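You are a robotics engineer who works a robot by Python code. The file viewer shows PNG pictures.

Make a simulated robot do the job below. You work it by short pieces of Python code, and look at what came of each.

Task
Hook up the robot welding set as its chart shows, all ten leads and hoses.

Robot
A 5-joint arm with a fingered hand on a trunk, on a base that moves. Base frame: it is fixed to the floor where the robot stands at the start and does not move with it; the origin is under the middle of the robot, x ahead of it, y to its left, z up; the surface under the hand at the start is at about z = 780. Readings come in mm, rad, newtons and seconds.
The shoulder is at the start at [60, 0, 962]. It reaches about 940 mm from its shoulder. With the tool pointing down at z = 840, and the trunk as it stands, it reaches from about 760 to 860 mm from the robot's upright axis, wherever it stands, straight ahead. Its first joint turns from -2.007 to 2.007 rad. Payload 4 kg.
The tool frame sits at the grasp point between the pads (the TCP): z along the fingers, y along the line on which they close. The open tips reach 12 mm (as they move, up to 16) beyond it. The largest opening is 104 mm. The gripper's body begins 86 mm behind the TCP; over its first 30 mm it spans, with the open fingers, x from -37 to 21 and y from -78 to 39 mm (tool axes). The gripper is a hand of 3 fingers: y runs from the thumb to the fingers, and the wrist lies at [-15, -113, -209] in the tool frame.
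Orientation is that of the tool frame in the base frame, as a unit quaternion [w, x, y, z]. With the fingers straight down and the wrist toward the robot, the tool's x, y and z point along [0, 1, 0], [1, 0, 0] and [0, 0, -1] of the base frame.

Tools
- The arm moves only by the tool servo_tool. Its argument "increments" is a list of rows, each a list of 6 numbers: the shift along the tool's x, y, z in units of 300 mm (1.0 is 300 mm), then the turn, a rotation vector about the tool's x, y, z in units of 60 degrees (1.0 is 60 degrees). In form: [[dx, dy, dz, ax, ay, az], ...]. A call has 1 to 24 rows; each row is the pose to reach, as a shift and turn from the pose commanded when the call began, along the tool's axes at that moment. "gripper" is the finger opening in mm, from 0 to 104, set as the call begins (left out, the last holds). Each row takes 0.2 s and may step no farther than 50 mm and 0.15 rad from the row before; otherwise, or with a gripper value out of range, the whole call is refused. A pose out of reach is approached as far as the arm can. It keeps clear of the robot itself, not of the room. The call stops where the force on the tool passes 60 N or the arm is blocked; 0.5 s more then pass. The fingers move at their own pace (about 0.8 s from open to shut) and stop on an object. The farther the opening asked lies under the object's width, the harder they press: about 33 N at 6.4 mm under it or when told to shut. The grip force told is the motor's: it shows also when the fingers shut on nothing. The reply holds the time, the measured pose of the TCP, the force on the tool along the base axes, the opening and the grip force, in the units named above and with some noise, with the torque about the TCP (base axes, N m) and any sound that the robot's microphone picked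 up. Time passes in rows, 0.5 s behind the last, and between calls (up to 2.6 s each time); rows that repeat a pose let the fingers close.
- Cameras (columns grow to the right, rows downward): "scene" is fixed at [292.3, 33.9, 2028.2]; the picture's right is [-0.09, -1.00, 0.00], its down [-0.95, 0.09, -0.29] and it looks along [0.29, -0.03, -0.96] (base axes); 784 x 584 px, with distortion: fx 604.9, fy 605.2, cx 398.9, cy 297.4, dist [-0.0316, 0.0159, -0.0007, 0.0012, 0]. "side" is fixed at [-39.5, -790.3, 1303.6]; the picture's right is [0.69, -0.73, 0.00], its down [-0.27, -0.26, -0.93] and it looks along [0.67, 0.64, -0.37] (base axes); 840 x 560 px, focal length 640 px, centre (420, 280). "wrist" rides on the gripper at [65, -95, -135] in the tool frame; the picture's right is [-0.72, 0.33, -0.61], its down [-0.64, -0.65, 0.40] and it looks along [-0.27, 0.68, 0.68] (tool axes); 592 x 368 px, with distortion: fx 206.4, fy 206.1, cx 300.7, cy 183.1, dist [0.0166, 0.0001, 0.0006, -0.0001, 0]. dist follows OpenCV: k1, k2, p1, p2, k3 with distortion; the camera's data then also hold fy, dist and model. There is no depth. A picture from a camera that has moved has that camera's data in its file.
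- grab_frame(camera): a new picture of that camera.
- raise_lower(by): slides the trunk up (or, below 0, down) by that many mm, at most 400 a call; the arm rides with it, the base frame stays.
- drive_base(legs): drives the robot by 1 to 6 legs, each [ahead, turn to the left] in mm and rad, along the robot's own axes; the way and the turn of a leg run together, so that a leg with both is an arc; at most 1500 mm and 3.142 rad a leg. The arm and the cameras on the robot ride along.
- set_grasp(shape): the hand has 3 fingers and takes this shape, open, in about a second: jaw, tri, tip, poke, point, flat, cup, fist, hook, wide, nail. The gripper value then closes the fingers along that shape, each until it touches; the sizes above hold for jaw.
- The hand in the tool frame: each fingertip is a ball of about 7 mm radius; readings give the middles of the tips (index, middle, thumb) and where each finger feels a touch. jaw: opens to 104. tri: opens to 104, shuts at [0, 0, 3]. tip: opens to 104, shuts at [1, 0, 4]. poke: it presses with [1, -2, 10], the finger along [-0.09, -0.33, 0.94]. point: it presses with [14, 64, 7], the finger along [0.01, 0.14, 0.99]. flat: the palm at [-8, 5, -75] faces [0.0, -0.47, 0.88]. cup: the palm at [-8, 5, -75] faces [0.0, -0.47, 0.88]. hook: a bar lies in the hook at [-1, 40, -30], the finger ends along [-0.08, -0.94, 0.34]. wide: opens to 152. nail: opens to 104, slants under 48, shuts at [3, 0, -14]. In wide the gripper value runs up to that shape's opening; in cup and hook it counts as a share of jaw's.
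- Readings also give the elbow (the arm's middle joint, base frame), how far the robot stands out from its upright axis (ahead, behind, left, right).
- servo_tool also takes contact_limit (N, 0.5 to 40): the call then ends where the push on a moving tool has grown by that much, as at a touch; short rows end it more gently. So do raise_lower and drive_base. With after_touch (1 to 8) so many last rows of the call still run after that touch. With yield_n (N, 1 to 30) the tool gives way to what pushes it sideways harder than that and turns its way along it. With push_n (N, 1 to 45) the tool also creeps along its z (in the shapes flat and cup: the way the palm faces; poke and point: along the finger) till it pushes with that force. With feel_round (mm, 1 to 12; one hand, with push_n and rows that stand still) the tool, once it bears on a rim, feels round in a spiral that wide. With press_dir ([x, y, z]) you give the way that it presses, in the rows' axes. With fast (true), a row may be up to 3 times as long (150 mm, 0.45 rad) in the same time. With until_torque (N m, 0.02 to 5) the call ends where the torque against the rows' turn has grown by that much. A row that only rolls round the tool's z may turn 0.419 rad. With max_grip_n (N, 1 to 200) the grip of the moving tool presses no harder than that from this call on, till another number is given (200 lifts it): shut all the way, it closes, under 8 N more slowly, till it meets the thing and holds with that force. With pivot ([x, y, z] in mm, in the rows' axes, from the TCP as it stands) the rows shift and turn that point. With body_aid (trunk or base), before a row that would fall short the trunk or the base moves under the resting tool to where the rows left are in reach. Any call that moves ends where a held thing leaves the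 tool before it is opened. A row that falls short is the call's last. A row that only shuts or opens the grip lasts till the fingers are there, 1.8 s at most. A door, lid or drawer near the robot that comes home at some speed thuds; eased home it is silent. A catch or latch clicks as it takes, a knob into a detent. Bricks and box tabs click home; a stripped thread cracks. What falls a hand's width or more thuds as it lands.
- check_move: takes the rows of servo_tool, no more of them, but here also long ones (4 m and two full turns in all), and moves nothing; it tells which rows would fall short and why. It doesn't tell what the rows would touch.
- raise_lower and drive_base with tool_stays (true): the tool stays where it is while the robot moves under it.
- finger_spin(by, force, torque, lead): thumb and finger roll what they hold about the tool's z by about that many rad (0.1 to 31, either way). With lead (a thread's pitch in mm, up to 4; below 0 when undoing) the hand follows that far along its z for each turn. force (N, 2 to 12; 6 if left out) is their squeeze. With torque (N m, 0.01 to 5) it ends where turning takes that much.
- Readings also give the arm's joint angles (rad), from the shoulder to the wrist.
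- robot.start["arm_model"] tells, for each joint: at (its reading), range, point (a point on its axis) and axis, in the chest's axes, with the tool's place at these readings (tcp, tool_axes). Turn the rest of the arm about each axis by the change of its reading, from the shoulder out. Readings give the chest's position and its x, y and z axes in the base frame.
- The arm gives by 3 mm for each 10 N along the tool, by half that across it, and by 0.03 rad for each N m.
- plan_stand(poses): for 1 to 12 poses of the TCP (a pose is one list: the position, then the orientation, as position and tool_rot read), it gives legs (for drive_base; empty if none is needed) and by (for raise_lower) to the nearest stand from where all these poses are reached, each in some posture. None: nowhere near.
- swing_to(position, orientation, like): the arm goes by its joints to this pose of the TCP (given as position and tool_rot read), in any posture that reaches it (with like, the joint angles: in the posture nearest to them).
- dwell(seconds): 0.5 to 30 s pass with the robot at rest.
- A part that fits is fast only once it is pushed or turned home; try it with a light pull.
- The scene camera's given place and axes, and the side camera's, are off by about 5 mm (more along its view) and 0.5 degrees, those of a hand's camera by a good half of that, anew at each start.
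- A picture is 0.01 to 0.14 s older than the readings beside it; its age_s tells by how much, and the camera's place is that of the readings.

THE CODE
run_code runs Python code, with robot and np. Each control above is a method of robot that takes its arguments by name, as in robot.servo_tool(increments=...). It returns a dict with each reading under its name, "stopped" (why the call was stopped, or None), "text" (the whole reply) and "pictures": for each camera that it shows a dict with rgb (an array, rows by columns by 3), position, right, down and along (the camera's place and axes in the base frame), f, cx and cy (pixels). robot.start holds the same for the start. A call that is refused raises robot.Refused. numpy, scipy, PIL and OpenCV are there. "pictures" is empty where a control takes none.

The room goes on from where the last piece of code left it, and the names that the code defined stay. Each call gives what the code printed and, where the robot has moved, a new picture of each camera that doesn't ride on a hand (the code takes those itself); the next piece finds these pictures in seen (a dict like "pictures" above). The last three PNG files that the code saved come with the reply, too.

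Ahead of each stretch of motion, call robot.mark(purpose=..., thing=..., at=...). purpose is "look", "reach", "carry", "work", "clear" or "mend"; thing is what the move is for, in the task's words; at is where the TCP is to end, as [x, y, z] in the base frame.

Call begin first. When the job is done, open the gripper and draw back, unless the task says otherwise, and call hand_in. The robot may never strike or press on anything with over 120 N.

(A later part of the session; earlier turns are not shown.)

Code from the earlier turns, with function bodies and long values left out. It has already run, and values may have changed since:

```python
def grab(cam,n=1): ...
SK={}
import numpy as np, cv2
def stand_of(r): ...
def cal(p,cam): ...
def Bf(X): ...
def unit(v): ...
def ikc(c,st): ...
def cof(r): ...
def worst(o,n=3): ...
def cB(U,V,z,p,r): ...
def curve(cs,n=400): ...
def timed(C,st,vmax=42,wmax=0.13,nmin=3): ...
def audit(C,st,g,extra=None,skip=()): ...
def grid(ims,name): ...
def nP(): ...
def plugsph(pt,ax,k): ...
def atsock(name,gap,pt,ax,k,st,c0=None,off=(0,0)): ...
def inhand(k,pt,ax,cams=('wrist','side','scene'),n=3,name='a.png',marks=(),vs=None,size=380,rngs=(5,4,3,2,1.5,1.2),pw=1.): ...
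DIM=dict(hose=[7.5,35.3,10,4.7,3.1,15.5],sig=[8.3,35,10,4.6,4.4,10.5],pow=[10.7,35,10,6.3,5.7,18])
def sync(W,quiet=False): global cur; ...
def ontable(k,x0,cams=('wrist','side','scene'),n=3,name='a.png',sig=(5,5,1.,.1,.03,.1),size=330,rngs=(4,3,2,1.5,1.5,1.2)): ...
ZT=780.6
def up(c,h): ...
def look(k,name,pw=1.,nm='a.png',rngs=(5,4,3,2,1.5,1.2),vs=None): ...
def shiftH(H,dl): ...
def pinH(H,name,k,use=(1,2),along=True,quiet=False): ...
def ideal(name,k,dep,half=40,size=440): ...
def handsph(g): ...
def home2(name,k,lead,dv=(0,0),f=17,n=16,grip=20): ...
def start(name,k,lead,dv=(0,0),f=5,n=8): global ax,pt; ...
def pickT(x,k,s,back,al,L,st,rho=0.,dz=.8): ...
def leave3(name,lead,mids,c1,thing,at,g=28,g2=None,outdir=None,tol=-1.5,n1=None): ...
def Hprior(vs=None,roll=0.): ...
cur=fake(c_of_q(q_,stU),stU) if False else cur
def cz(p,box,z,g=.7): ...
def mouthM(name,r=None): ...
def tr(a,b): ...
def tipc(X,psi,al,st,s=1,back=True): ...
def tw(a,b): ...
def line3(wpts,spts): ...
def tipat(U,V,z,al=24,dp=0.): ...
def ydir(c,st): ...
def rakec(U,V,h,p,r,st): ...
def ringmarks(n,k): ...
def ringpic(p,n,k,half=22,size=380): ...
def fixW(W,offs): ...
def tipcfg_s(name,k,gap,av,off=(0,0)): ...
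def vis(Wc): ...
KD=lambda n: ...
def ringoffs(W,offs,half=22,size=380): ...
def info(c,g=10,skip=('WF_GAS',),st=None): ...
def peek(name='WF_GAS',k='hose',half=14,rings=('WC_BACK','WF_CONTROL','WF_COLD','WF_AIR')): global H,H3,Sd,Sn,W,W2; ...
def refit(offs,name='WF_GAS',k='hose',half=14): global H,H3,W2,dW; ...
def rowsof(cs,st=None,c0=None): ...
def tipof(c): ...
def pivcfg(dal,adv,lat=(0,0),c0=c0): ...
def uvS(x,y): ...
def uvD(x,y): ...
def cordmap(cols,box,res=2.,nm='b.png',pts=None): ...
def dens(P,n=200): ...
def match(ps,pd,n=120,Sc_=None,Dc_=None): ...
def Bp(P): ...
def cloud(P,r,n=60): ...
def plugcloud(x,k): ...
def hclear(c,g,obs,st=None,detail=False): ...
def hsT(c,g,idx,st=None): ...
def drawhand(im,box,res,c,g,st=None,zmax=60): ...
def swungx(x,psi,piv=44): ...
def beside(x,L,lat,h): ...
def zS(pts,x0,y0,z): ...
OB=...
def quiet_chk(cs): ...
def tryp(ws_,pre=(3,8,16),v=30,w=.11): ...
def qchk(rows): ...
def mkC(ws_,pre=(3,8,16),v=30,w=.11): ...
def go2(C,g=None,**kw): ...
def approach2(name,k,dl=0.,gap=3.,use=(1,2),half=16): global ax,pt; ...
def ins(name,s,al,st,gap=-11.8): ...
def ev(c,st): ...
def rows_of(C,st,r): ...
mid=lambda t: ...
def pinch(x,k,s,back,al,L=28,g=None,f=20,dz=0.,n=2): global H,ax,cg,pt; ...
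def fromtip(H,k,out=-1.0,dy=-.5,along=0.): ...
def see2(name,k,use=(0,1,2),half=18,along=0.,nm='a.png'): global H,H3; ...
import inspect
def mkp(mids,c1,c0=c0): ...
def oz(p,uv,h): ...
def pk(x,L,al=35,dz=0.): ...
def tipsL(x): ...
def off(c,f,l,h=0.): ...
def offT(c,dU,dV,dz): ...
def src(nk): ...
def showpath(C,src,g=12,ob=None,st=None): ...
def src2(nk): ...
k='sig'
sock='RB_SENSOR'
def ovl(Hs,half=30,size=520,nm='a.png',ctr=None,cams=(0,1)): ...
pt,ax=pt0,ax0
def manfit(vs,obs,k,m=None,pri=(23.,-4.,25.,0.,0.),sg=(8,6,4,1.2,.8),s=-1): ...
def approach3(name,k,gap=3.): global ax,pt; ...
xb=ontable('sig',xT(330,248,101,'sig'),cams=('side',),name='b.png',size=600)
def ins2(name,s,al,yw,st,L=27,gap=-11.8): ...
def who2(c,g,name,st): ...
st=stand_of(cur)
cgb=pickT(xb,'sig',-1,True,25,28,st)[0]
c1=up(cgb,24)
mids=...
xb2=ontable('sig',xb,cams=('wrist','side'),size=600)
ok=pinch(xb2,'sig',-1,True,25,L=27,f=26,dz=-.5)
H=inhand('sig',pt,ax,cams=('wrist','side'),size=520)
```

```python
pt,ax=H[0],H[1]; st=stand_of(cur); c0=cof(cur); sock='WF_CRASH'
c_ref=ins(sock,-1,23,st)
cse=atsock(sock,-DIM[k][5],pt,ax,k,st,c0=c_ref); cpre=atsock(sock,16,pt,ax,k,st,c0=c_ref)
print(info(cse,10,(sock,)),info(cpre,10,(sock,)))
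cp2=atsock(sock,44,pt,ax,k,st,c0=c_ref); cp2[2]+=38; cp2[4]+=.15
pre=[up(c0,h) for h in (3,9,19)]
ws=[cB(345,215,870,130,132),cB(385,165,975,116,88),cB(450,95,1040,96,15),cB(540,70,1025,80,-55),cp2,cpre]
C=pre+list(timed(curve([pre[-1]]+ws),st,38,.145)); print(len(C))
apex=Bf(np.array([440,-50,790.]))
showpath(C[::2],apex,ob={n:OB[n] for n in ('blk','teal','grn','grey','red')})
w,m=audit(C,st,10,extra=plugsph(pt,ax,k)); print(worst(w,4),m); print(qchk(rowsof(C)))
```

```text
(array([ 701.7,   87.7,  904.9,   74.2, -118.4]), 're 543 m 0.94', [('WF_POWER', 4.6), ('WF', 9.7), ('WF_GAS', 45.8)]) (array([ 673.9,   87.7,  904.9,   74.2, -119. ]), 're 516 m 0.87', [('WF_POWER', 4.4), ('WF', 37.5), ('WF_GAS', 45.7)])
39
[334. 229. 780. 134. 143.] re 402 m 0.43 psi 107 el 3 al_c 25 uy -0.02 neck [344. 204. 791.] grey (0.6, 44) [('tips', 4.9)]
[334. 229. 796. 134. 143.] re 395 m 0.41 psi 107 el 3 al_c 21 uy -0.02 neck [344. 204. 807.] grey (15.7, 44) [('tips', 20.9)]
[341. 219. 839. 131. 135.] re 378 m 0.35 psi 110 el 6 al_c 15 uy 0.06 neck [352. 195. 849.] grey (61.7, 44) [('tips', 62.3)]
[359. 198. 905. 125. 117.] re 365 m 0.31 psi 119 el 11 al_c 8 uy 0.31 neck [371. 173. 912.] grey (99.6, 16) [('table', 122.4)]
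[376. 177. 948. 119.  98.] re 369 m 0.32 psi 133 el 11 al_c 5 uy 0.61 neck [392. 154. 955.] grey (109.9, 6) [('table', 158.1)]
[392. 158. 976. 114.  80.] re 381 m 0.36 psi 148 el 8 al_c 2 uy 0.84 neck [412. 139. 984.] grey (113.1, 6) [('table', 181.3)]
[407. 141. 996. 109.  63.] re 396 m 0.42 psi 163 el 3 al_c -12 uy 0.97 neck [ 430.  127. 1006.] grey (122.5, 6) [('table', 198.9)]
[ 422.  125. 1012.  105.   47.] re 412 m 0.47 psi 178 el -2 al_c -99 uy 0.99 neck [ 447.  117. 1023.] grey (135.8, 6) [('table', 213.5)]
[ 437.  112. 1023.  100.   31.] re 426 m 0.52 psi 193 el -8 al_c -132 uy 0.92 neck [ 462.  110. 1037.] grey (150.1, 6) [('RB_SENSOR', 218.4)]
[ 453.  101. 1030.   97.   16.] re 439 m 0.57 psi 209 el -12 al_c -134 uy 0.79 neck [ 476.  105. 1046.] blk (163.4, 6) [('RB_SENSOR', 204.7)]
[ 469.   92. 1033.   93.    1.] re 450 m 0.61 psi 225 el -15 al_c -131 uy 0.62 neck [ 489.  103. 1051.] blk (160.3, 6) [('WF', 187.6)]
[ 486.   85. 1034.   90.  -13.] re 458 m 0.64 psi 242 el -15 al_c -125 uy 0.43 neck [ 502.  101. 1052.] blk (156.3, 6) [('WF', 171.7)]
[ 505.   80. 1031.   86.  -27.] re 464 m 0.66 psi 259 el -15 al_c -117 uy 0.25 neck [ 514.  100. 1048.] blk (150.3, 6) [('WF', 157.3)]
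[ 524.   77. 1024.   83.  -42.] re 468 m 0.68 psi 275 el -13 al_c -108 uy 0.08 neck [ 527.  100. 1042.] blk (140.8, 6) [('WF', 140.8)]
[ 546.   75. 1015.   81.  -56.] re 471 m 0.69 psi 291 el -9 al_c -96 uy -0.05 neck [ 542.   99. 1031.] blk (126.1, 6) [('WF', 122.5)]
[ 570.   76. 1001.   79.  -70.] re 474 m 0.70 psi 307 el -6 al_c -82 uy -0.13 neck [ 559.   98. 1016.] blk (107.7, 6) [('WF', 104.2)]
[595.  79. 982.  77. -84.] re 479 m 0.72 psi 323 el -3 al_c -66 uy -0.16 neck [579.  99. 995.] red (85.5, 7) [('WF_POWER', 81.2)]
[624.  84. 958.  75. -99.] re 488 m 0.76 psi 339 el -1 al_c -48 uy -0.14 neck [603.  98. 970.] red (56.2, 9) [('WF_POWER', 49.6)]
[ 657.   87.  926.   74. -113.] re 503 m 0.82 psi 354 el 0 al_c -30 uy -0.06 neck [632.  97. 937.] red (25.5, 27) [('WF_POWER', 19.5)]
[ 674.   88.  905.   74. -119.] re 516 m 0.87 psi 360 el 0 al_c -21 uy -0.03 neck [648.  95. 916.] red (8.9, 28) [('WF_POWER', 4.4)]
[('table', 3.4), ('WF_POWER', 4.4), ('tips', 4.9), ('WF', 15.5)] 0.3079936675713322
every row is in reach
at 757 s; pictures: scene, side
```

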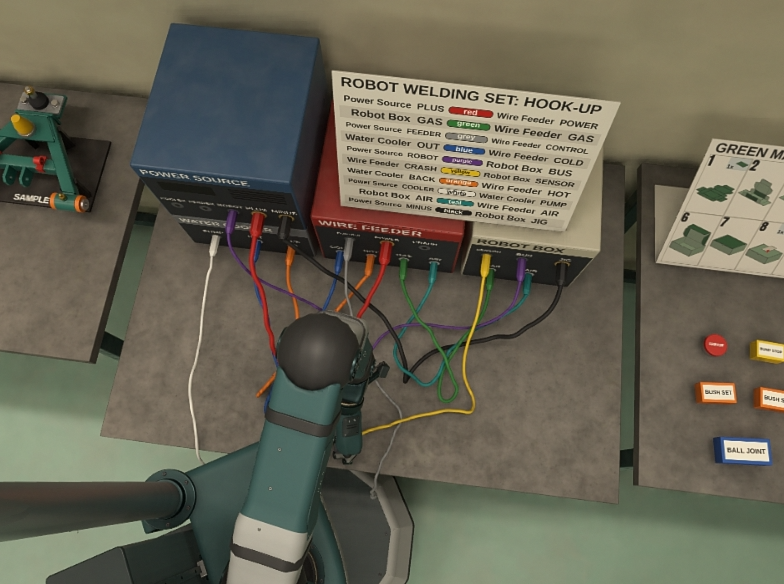

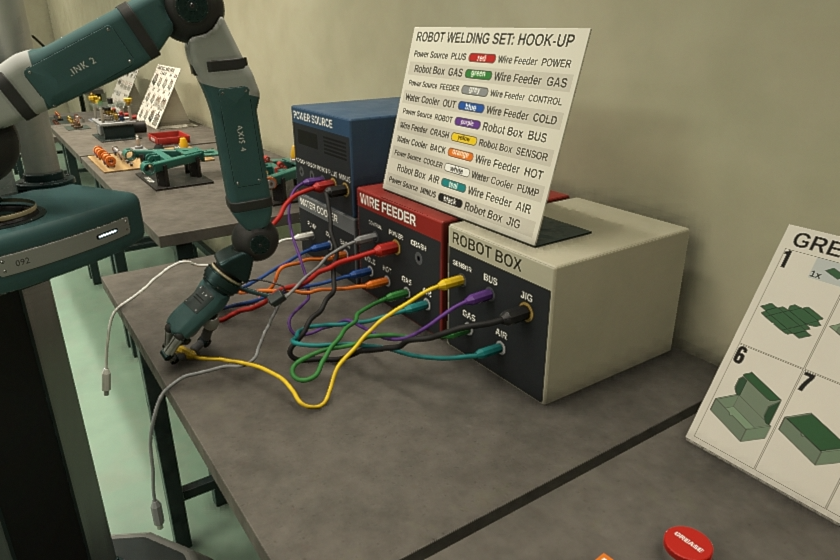

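```python
ws=[cB(345,205,870,130,134),cB(380,110,975,115,108),cB(425,-15,1040,96,50),cB(490,-25,1048,84,-20),cB(575,45,1005,76,-80),cp2,cpre]
C=pre+list(timed(curve([pre[-1]]+ws),st,38,.145)); print(len(C))
apex=Bf(np.array([440,-45,790.]))
def cordclear(c):
    R=ikc(c,st)[1]; nk=pt-ax*46; u=R.T@unit(apex-(c[:3]+R@nk)); X=nk+u*np.linspace(12,90,20)[:,None]; hs=handsph(10)
    return round(float((np.linalg.norm(X[:,None]-hs[None,:,:3],axis=2)-hs[None,:,3]).min()-3.2),1)
showpath(C[::2],apex,ob={n:OB[n] for n in ('blk','teal','grn','grey','red')}); print([cordclear(c) for c in C])
w,m=audit(C,st,10,extra=plugsph(pt,ax,k)); print(worst(w,4),m); print(qchk(rowsof(C)))
```

```text
42
[334. 229. 780. 134. 143.] re 402 m 0.43 psi 107 el 3 al_c 25 uy -0.02 neck [344. 204. 791.] grey (0.6, 44) [('tips', 4.9)]
[334. 229. 796. 134. 143.] re 395 m 0.41 psi 107 el 3 al_c 21 uy -0.02 neck [344. 204. 807.] grey (15.7, 44) [('tips', 20.9)]
[341. 213. 837. 131. 137.] re 379 m 0.36 psi 107 el 5 al_c 14 uy -0.02 neck [350. 188. 848.] grey (63.1, 44) [('tips', 60.7)]
[355. 176. 899. 125. 126.] re 366 m 0.31 psi 108 el 7 al_c -1 uy 0.07 neck [363. 150. 909.] grey (85.7, 16) [('table', 120.5)]
[373. 128. 952. 118. 112.] re 374 m 0.34 psi 112 el 7 al_c -17 uy 0.29 neck [381. 102. 962.] grey (111.7, 0) [('table', 166.7)]
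[392.  76. 991. 110.  92.] re 398 m 0.42 psi 124 el 4 al_c -34 uy 0.59 neck [ 403.   52. 1001.] grey (141.5, 0) [('table', 199.5)]
[ 407.   35. 1014.  104.   73.] re 424 m 0.51 psi 138 el -2 al_c -56 uy 0.73 neck [ 422.   14. 1026.] grey (173.2, 0) [('table', 219.5)]
[ 421.    8. 1028.   99.   56.] re 446 m 0.60 psi 153 el -7 al_c -76 uy 0.76 neck [ 439.   -9. 1042.] teal (196.4, 6) [('table', 233.3)]
[ 434.   -8. 1037.   95.   41.] re 464 m 0.66 psi 169 el -11 al_c -91 uy 0.72 neck [ 456.  -19. 1053.] teal (205.9, 6) [('RB_SENSOR', 231.1)]
[ 448.  -17. 1042.   92.   26.] re 477 m 0.69 psi 185 el -14 al_c -99 uy 0.65 neck [ 470.  -22. 1059.] teal (211.9, 6) [('RB_BUS', 213.6)]
[ 461.  -20. 1044.   89.   11.] re 486 m 0.70 psi 202 el -16 al_c -103 uy 0.57 neck [ 483.  -18. 1062.] blk (209.7, 6) [('RB_SENSOR', 196.7)]
[ 475.  -20. 1044.   87.   -2.] re 492 m 0.72 psi 218 el -16 al_c -104 uy 0.48 neck [ 495.  -11. 1063.] blk (203.8, 6) [('RB_SENSOR', 180.6)]
[ 489.  -16. 1042.   85.  -16.] re 495 m 0.73 psi 235 el -15 al_c -103 uy 0.37 neck [ 506.   -2. 1061.] blk (198.3, 6) [('RB_SENSOR', 166.7)]
[ 505.   -9. 1038.   83.  -29.] re 494 m 0.73 psi 251 el -14 al_c -100 uy 0.27 neck [ 516.   10. 1056.] blk (193.5, 6) [('RB_SENSOR', 154.2)]
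[ 521.    1. 1032.   81.  -42.] re 491 m 0.74 psi 268 el -11 al_c -95 uy 0.17 neck [ 527.   24. 1049.] blk (183.7, 6) [('RB_SENSOR', 141.3)]
[ 539.   16. 1023.   79.  -55.] re 487 m 0.75 psi 284 el -9 al_c -88 uy 0.07 neck [ 538.   40. 1039.] blk (163.2, 6) [('WF', 131.0)]
[ 559.   31. 1012.   78.  -68.] re 482 m 0.73 psi 299 el -6 al_c -80 uy -0.01 neck [ 551.   54. 1027.] blk (142.1, 6) [('WF', 114.5)]
[580.  47. 998.  76. -81.] re 480 m 0.72 psi 315 el -3 al_c -68 uy -0.06 neck [ 566.   68. 1011.] blk (117.1, 6) [('WF', 98.5)]
[606.  64. 978.  75. -94.] re 481 m 0.73 psi 331 el -1 al_c -55 uy -0.08 neck [587.  81. 990.] red (86.4, 9) [('WF_POWER', 82.1)]
[ 638.   80.  947.   74. -107.] re 492 m 0.78 psi 347 el 0 al_c -38 uy -0.06 neck [615.  93. 958.] red (47.1, 9) [('WF_POWER', 40.4)]
[ 669.   88.  912.   74. -117.] re 512 m 0.85 psi 358 el 0 al_c -23 uy -0.03 neck [643.  95. 923.] red (15.0, 27) [('WF_POWER', 9.9)]
[22.5, 22.5, 22.5, 22.5, 22.5, 22.5, 22.3, 21.4, 20.0, 18.0, 16.0, 14.0, 12.2, 10.7, 9.4, 8.4, 7.6, 6.8, 6.3, 6.0, 5.9, 6.0, 6.3, 6.8, 7.4, 8.1, 8.7, 9.4, 10.2, 11.1, 12.0, 12.5, 13.0, 13.7, 14.6, 15.5, 16.5, 17.6, 18.8, 19.9, 20.5, 20.8]
[('table', 3.4), ('WF_POWER', 4.4), ('tips', 4.9), ('WF', 15.5)] 0.31339739127253496
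every row is in reach
at 757 s; pictures: scene, side
```

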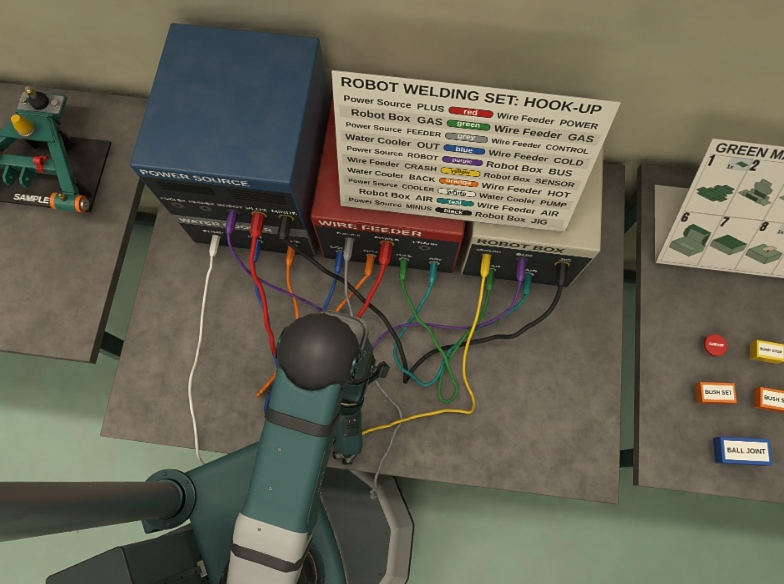

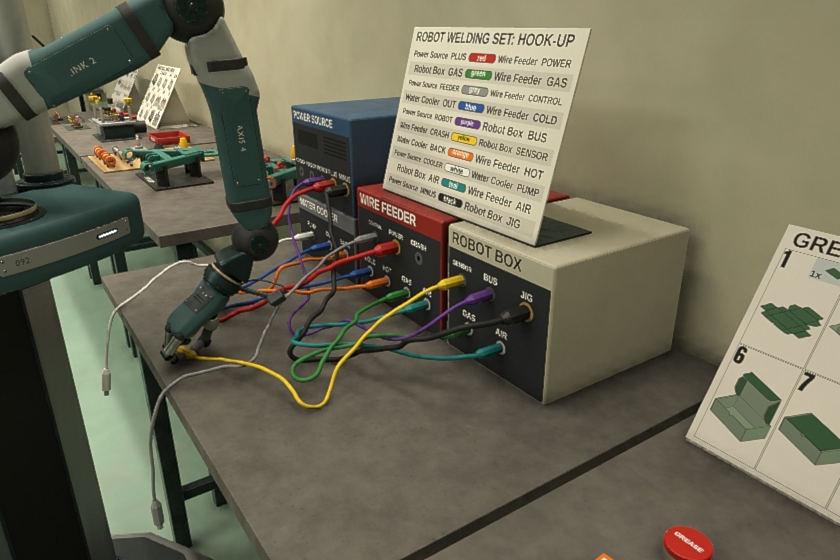

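```python
robot.mark(purpose='carry',thing='yellow plug to Wire Feeder CRASH',at=cpre[:3].tolist())
cpre2=offT(cpre,0,-2,0)
C=pre+list(timed(curve([pre[-1]]+ws[:-1]+[cpre2]),st,38,.145))
go2(C[:21]); Dm=grab('side',1); t_=np.array(cur['fingertips']); print(t_[0],t_[2])
assert t_[0,1]-t_[2,1]>22
go2(C[21:])
H3=H=look(k,sock,pw=.4); print(cur['fingertips'],cur['finger_force']); cz(Dm,(200,100,520,420),3,.7).save('b.png')
```

```text
t 761.8 stop None c [ 460.69  -24.58 1043.9    89.38   11.42] st [  83.84  306.38  -59.98 1160.1 ] F [ 0.1   0.02 -0.4 ] g 7.4 26.1 
    touch : [[2.0, 6.8, -10.7], None, [2.5, -9.1, -12.3]]
    joints allow a turn about the tool's z of : [0.0, 0.0]
[  2.8   9.4 -13.5] [  4.6 -13.8 -15.5]
t 767.1 stop None c [ 670.38   88.8   905.7    74.23 -118.94] st [  83.99  306.62  -59.98 1160.1 ] F [-0.66  0.68 -0.4 ] g 7.4 26.0 
    touch : [[1.2, 5.6, -9.5], None, [0.7, -8.6, -12.9]]
    joints allow a turn about the tool's z of : [0.0, 0.0]
  no rings
  fit face [687.84  96.01 917.43] az 3.2 el 3.9 roll -60 n [67, 46, 23] med 0.63 sd [0.18 0.11 0.22] [0.24 0.54] 
  in hand [-21.18  -3.9   -7.09] [-0.956, -0.052, 0.288] offset y,out [-0.37 -0.3 ] L 24.6
  tip-socket [-22.45   2.05   2.25] ang [3.4  3.87]
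[[3.5, 10.2, -12.4], [-9.0, -1.9, -58.8], [1.4, -14.8, -15.3]] 26.0
at 767 s; pictures: scene, side, a.png, b.png
```

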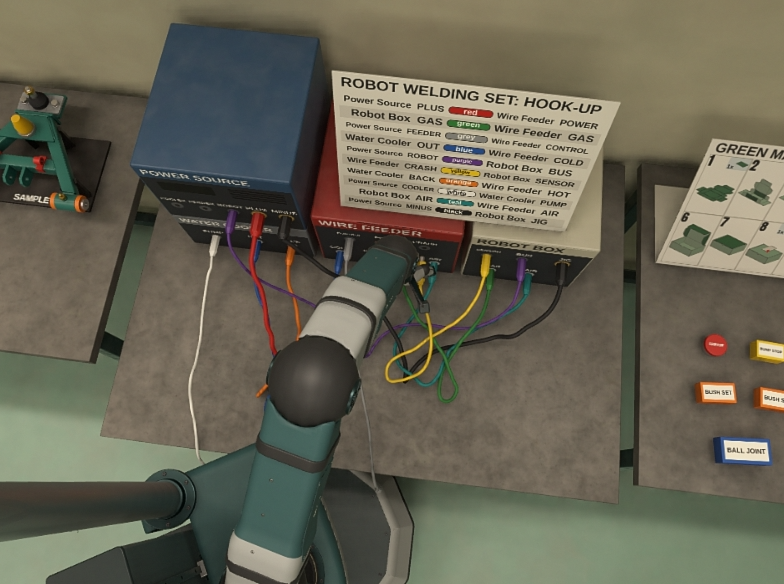

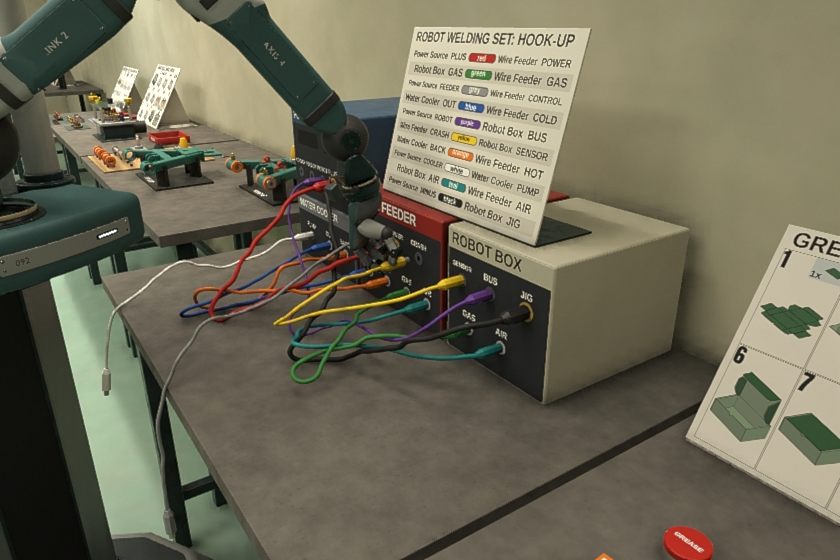

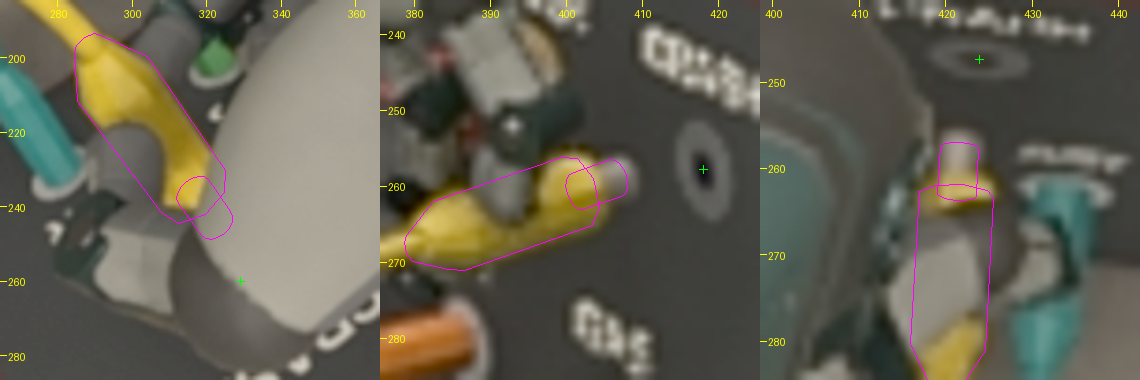

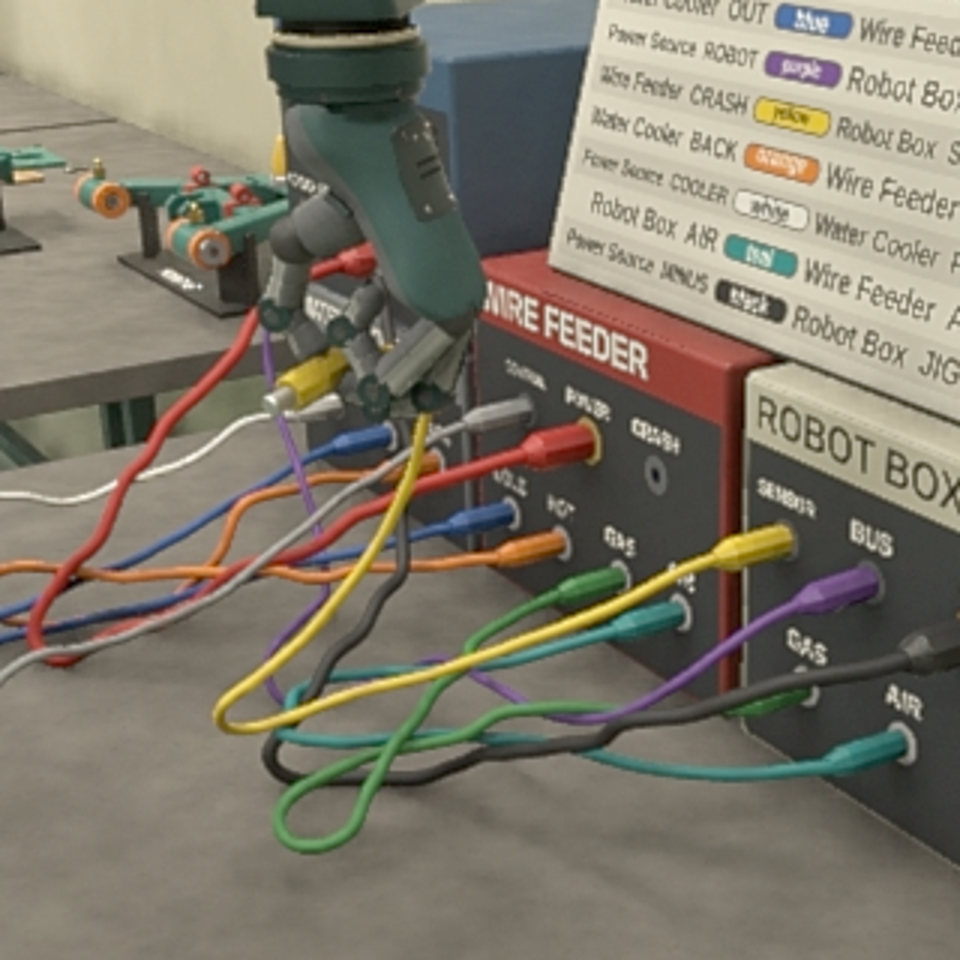

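```python
sync(H3[3][0][0],True); H=pinH(H3,sock,k)
print(H[0],H[1]); ovl([H3,H],cams=(0,1,2),size=440,half=26,ctr=H[2][:3]-nP()*6)
cse=atsock(sock,-DIM[k][5],H[0],H[1],k,stand_of(cur),c0=cof(cur)); print(info(cse,10,(sock,)))
```

```text
stripe [-0.22  0.3   0.64  0.61  0.5 ] th -63
  stripe [-0.06 -0.27 -0.21 -0.13 -0.09] th 1
  pin shift [ 0.02  0.15 -0.48]
  pin total shift [ 1.76  0.43 -0.45]
  tip-socket [-20.68   2.48   1.81] ang [3.4  3.87]
[-22.83  -3.37  -6.39] [-0.96 -0.05  0.29]
(array([ 701.8,   88. ,  904.9,   78.3, -114.9]), 're 561 m 1.00', [('WF_POWER', 6.2), ('WF', 6.8), ('chart', 41.1)])
at 767 s; pictures: a.png
```

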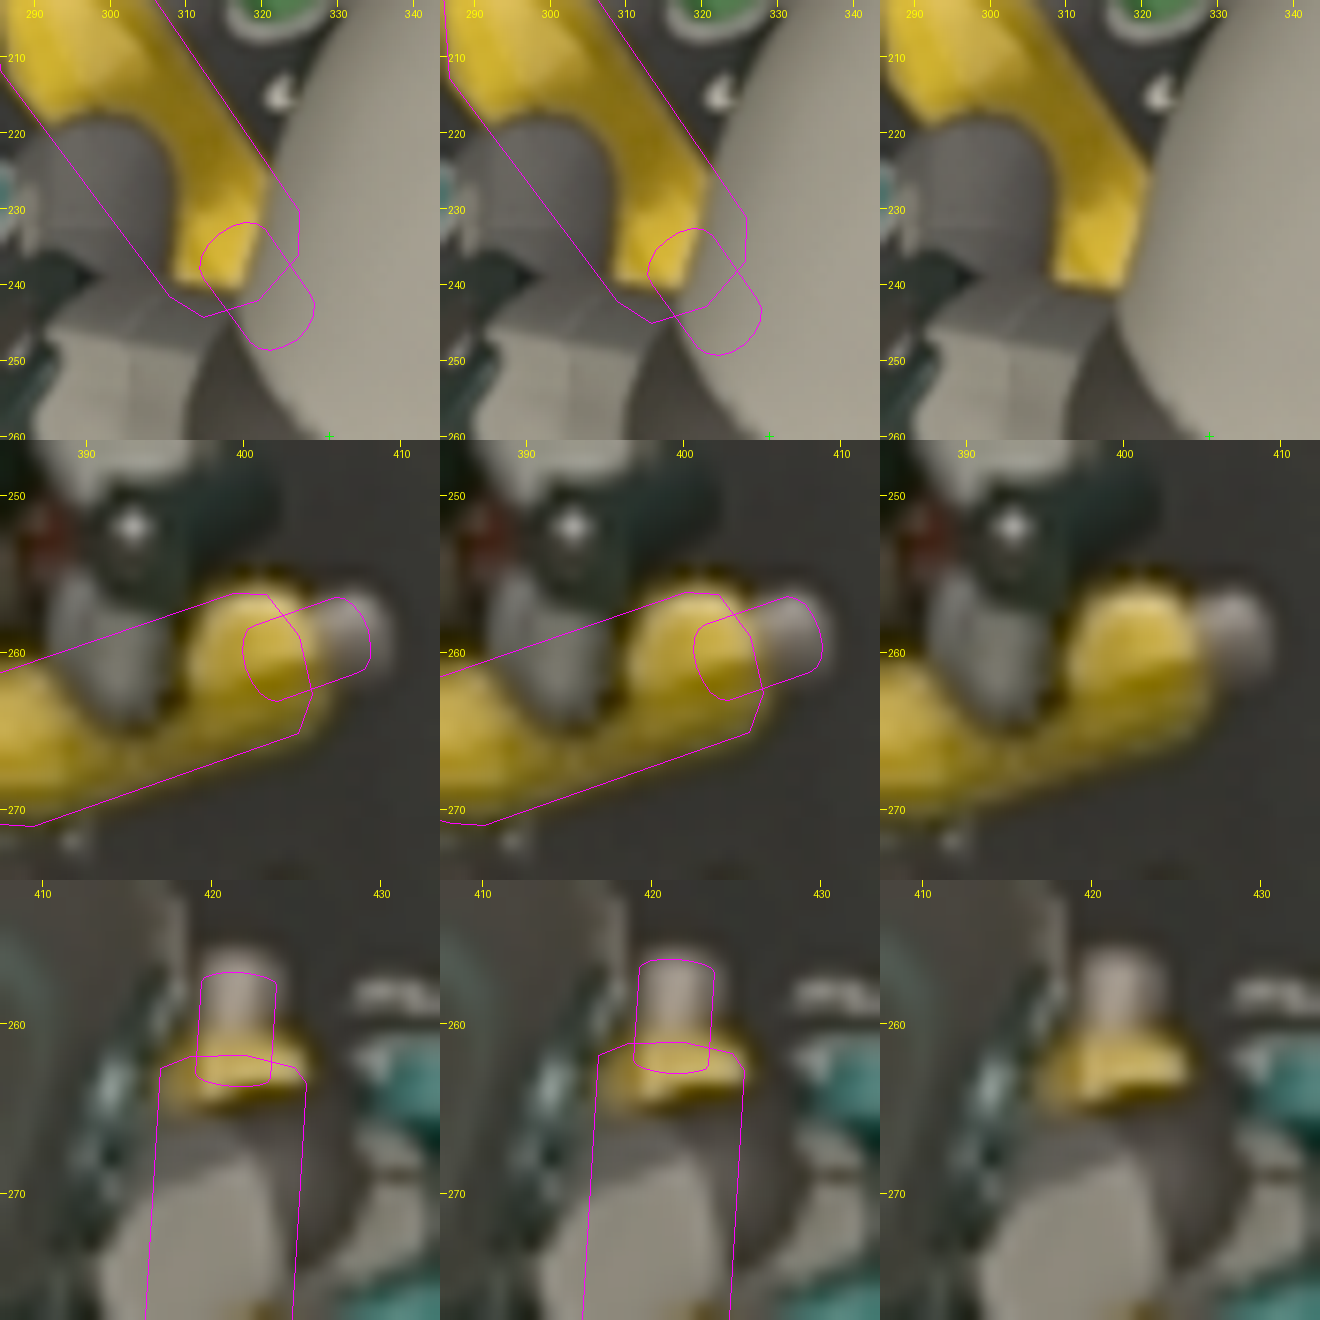

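```python
H=shiftH(H,nP()*.8)
H=approach3(sock,k); H3=H; H=pinH(H3,sock,k,along=False); ovl([H],half=22,size=440,ctr=SK[sock]-nP()*12,cams=(0,1,2)); print(cur['ft_force'],cur['touch'])
```

```text
(array([ 686.2,   88.1,  904.9,   78.2, -115.3]), 're 546 m 0.99', [('WF_POWER', 6.1), ('WF', 22.4), ('WF_GAS', 46.5)]) (array([ 701. ,   88. ,  904.9,   78.3, -114.9]), 're 561 m 1.00', [('WF_POWER', 6.2), ('WF', 7.6), ('chart', 41.9)])
t 768.2 stop None c [ 688.16   87.9   905.2    78.27 -114.93] st [  84.11  306.54  -59.98 1160.1 ] F [ 0.8  -0.85 -1.3 ] g 7.4 25.6 
    touch : [[1.5, 6.3, -9.6], None, [1.7, -9.2, -12.5]]
    joints allow a turn about the tool's z of : [0.0, 0.0]
  no rings
  tip-socket [-1.8   1.61 -0.63] ang [-0.01 -0.07]
  stripe [0.03 0.1  0.04 0.06 0.16] th -66
  stripe [-0.05  0.15  0.02 -0.08 -0.05] th -0
  pin shift [-0.    0.   -0.09]
  pin total shift [-0.01 -1.3  -0.01]
  tip-socket [-1.8   0.31 -0.64] ang [-0.01 -0.07]
[0.6, -1.0, -1.3] [[1.5, 6.3, -9.6], None, [1.7, -9.2, -12.5]]
at 768 s; pictures: scene, side, a.png
```

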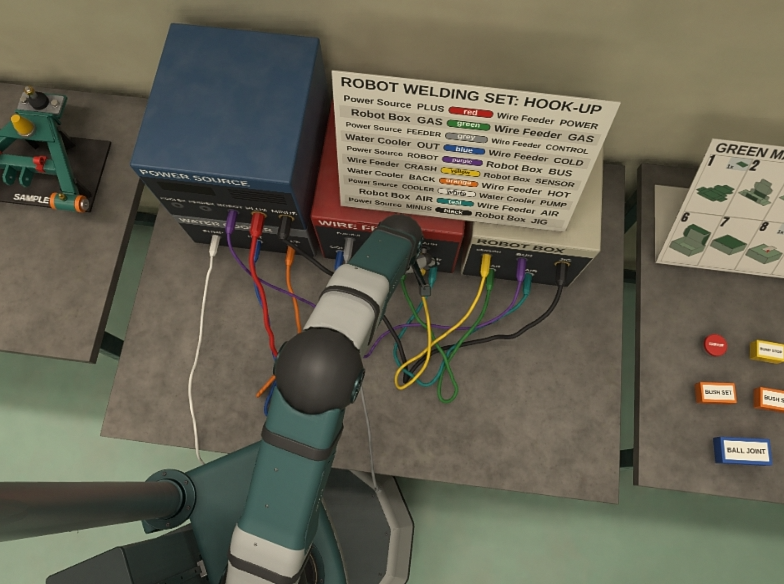

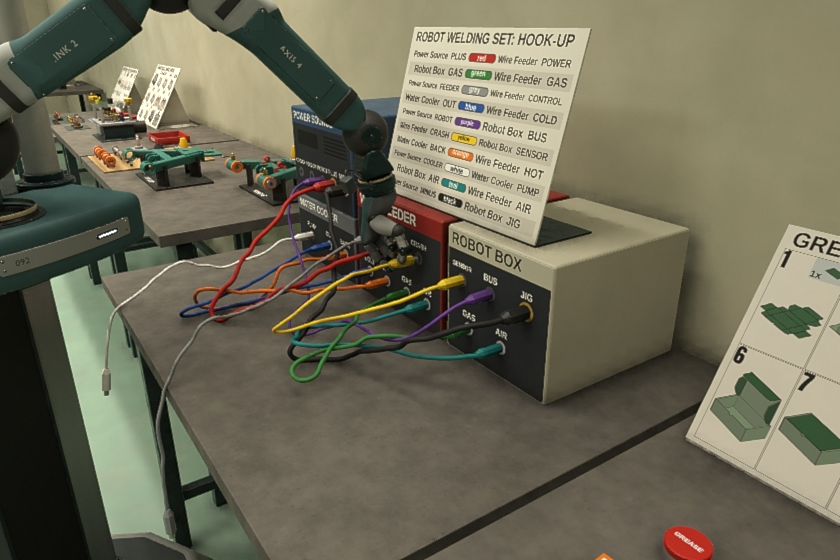

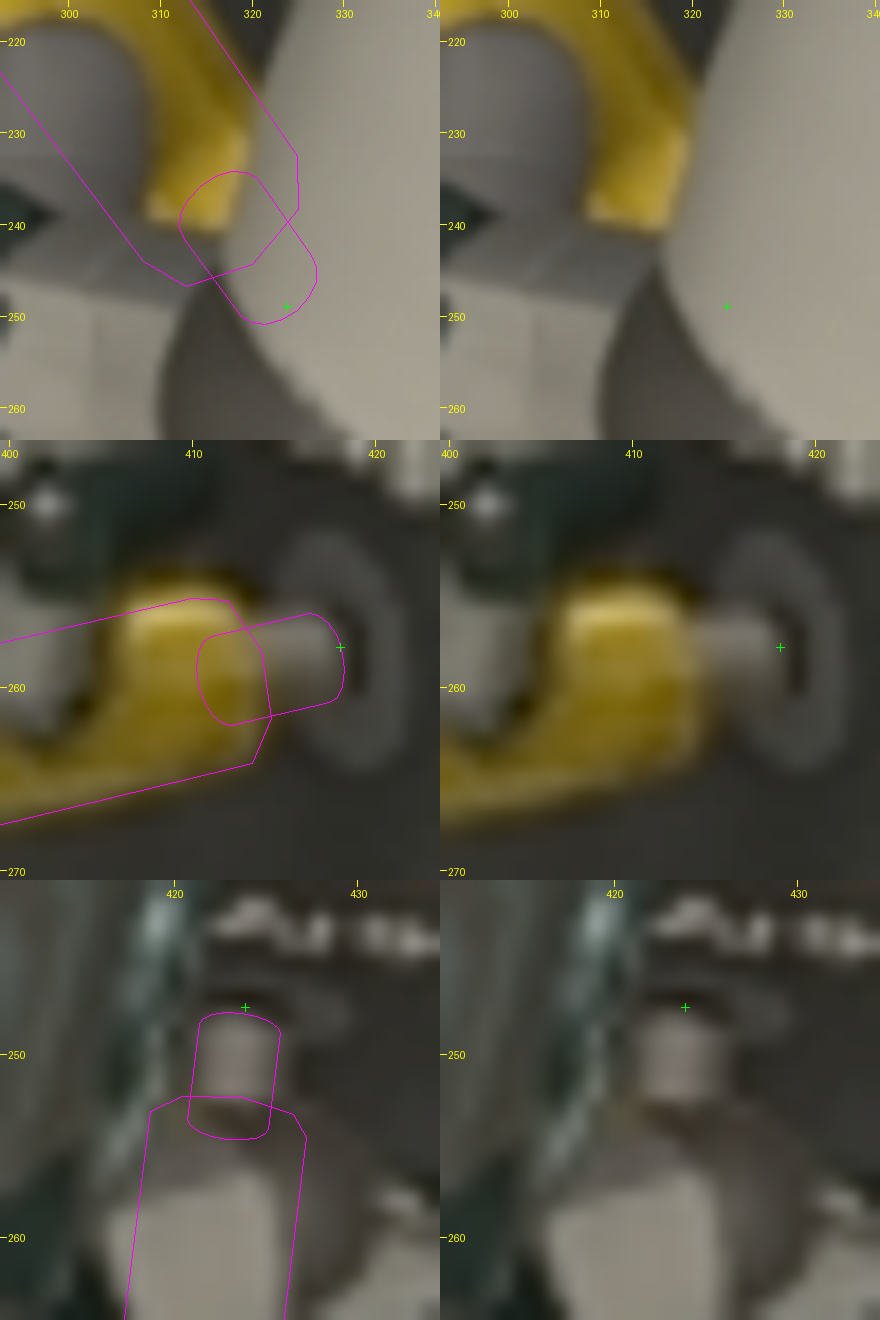

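```python
e=start(sock,k,'yellow',dv=(-.2,.5),f=5,n=7); print(mouthM(sock))
if e[0]>2.8:
    ok=home2(sock,k,'yellow',dv=(0,0),f=19,n=13,grip=30); print(ok,cur.get('heard'),mouthM(sock)); ideal(sock,k,11.8)
else: ideal(sock,k,e[0])
```

```text
t 770.0 stop None c [ 692.05   87.41  905.3    78.23 -115.35] st [  83.78  306.67  -59.98 1160.1 ] F [-2.29  1.15 -0.8 ] g 7.7 26.5 
    touch : [[1.4, 6.2, -10.3], None, [1.7, -9.1, -13.5]]
    joints allow a turn about the tool's z of : [0.0, 0.0]
from [-1.8   0.31 -0.64] to [ 3.38 -0.95 -0.2 ] F -2.3
(array([-2.29,  1.15, -0.8 ]), array([ 0.04, -0.04,  0.01]))
t 772.8 stop None c [ 704.     88.95  904.     78.8  -115.2 ] st [  82.54  306.72  -59.98 1158.1 ] F [-16.95   0.35  -3.1 ] g 8.1 30.0 
    mean force : [-13.14, 4.21, -2.59]
    touch : [[0.3, 4.2, -10.6], None, [3.7, -10.1, -14.6]]
    joints allow a turn about the tool's z of : [0.0, 0.0]
    heard : snap
depth [14.81 -0.16 -1.24] [[3.1, 10.1, -13.6], [-9.0, -1.9, -58.8], [5.7, -14.4, -14.7]]
True snap (array([-16.95,   0.35,  -3.1 ]), array([-0.03,  0.1 ,  0.1 ]))
  no rings
at 773 s; pictures: scene, side, a.png
```

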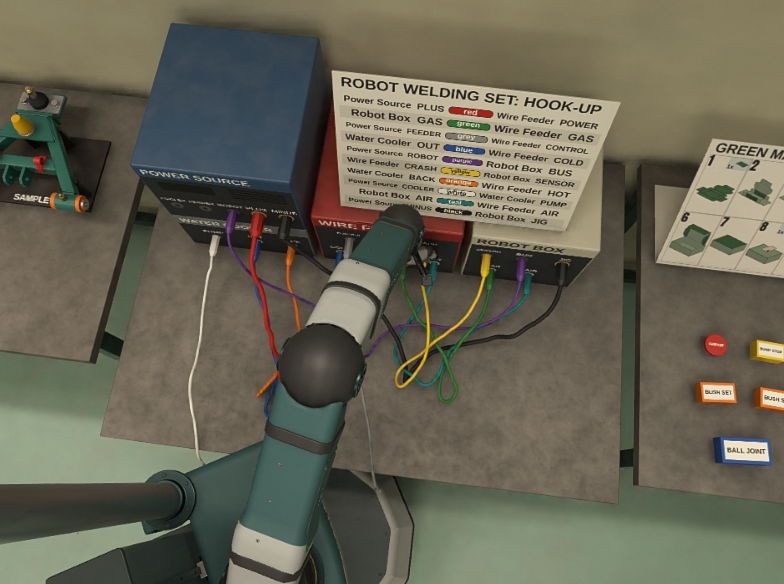

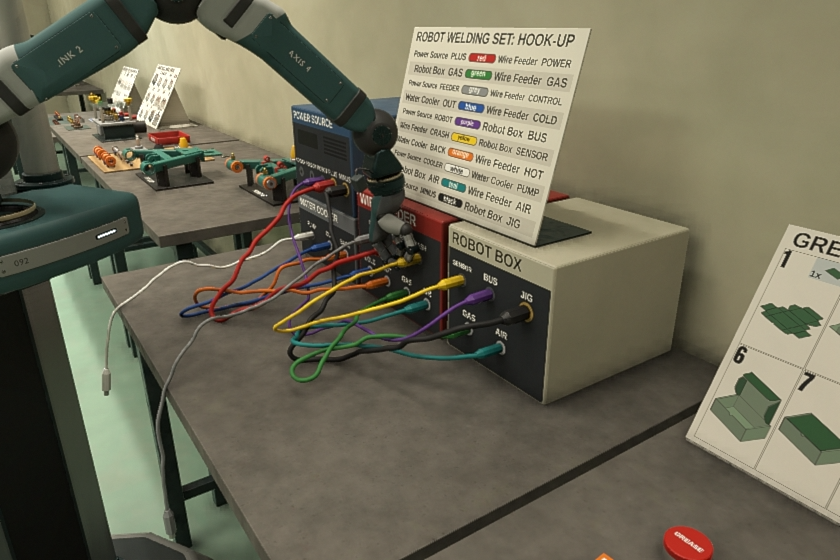

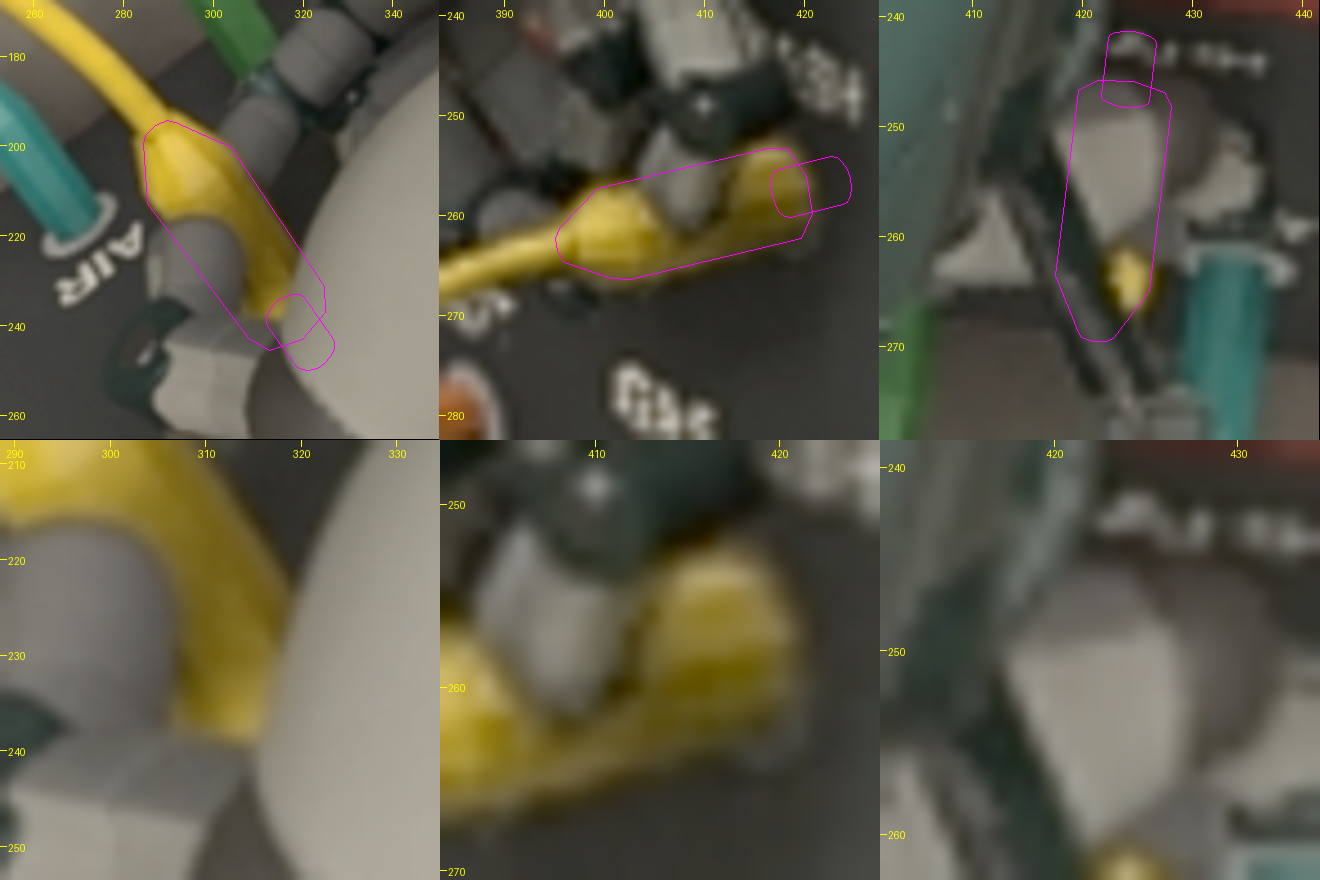

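```python
Dc=grab('side',8); Dcc=cal(Dc,'side'); Sc=grab('scene',8); Scc=cal(Sc,'scene')
grid([[cz(Dc,(140,490,200,550),10,.7),cz(Sc,(350,455,410,515),10,.7)],[cz(Dc,(77,350,137,410),10,.7),cz(Sc,(170,425,230,485),10,.7)]],'a.png')
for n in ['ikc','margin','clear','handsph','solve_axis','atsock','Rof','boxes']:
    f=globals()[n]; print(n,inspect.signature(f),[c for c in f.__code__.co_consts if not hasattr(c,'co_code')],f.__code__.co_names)
print(robot.start['arm_model']); print(cur['trunk travel left (down, up)'])
```

```text
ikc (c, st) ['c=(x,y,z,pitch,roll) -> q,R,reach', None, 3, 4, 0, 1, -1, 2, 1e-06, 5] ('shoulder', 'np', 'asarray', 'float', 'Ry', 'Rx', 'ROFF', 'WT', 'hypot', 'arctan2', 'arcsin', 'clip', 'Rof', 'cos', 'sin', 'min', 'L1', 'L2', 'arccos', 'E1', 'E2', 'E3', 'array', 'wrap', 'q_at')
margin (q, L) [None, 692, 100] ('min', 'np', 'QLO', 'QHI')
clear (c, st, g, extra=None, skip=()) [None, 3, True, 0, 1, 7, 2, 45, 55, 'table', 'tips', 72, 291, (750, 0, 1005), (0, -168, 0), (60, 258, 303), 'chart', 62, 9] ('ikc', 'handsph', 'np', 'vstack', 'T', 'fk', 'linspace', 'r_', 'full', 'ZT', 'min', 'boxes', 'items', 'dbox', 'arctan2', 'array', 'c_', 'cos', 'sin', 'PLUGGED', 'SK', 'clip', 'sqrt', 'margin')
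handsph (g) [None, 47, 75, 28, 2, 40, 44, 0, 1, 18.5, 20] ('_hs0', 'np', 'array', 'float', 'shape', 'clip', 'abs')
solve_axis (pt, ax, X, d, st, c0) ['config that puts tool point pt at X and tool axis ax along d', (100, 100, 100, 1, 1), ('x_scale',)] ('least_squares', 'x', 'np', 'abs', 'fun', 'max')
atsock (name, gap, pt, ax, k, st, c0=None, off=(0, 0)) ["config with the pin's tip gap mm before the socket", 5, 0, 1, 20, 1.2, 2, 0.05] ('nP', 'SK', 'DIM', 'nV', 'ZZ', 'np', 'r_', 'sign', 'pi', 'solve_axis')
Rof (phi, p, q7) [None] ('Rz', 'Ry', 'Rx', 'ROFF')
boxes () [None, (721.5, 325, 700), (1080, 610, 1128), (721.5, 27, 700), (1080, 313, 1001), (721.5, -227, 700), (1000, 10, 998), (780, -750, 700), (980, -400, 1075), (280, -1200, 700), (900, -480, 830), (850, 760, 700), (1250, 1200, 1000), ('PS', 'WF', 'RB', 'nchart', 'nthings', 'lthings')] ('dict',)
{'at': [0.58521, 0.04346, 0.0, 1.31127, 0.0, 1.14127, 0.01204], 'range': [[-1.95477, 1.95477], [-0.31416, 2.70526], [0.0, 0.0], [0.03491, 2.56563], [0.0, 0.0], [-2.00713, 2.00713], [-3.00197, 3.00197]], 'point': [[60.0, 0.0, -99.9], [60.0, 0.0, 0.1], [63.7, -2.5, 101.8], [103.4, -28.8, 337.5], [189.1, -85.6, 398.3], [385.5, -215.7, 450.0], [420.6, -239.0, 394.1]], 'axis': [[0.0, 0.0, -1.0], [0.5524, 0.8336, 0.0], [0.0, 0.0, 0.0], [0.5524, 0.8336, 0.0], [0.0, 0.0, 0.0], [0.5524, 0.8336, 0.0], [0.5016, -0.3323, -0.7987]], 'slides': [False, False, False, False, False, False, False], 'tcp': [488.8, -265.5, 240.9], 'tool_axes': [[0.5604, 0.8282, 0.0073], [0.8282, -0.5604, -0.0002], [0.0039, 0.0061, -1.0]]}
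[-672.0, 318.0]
at 773 s; pictures: a.png
```

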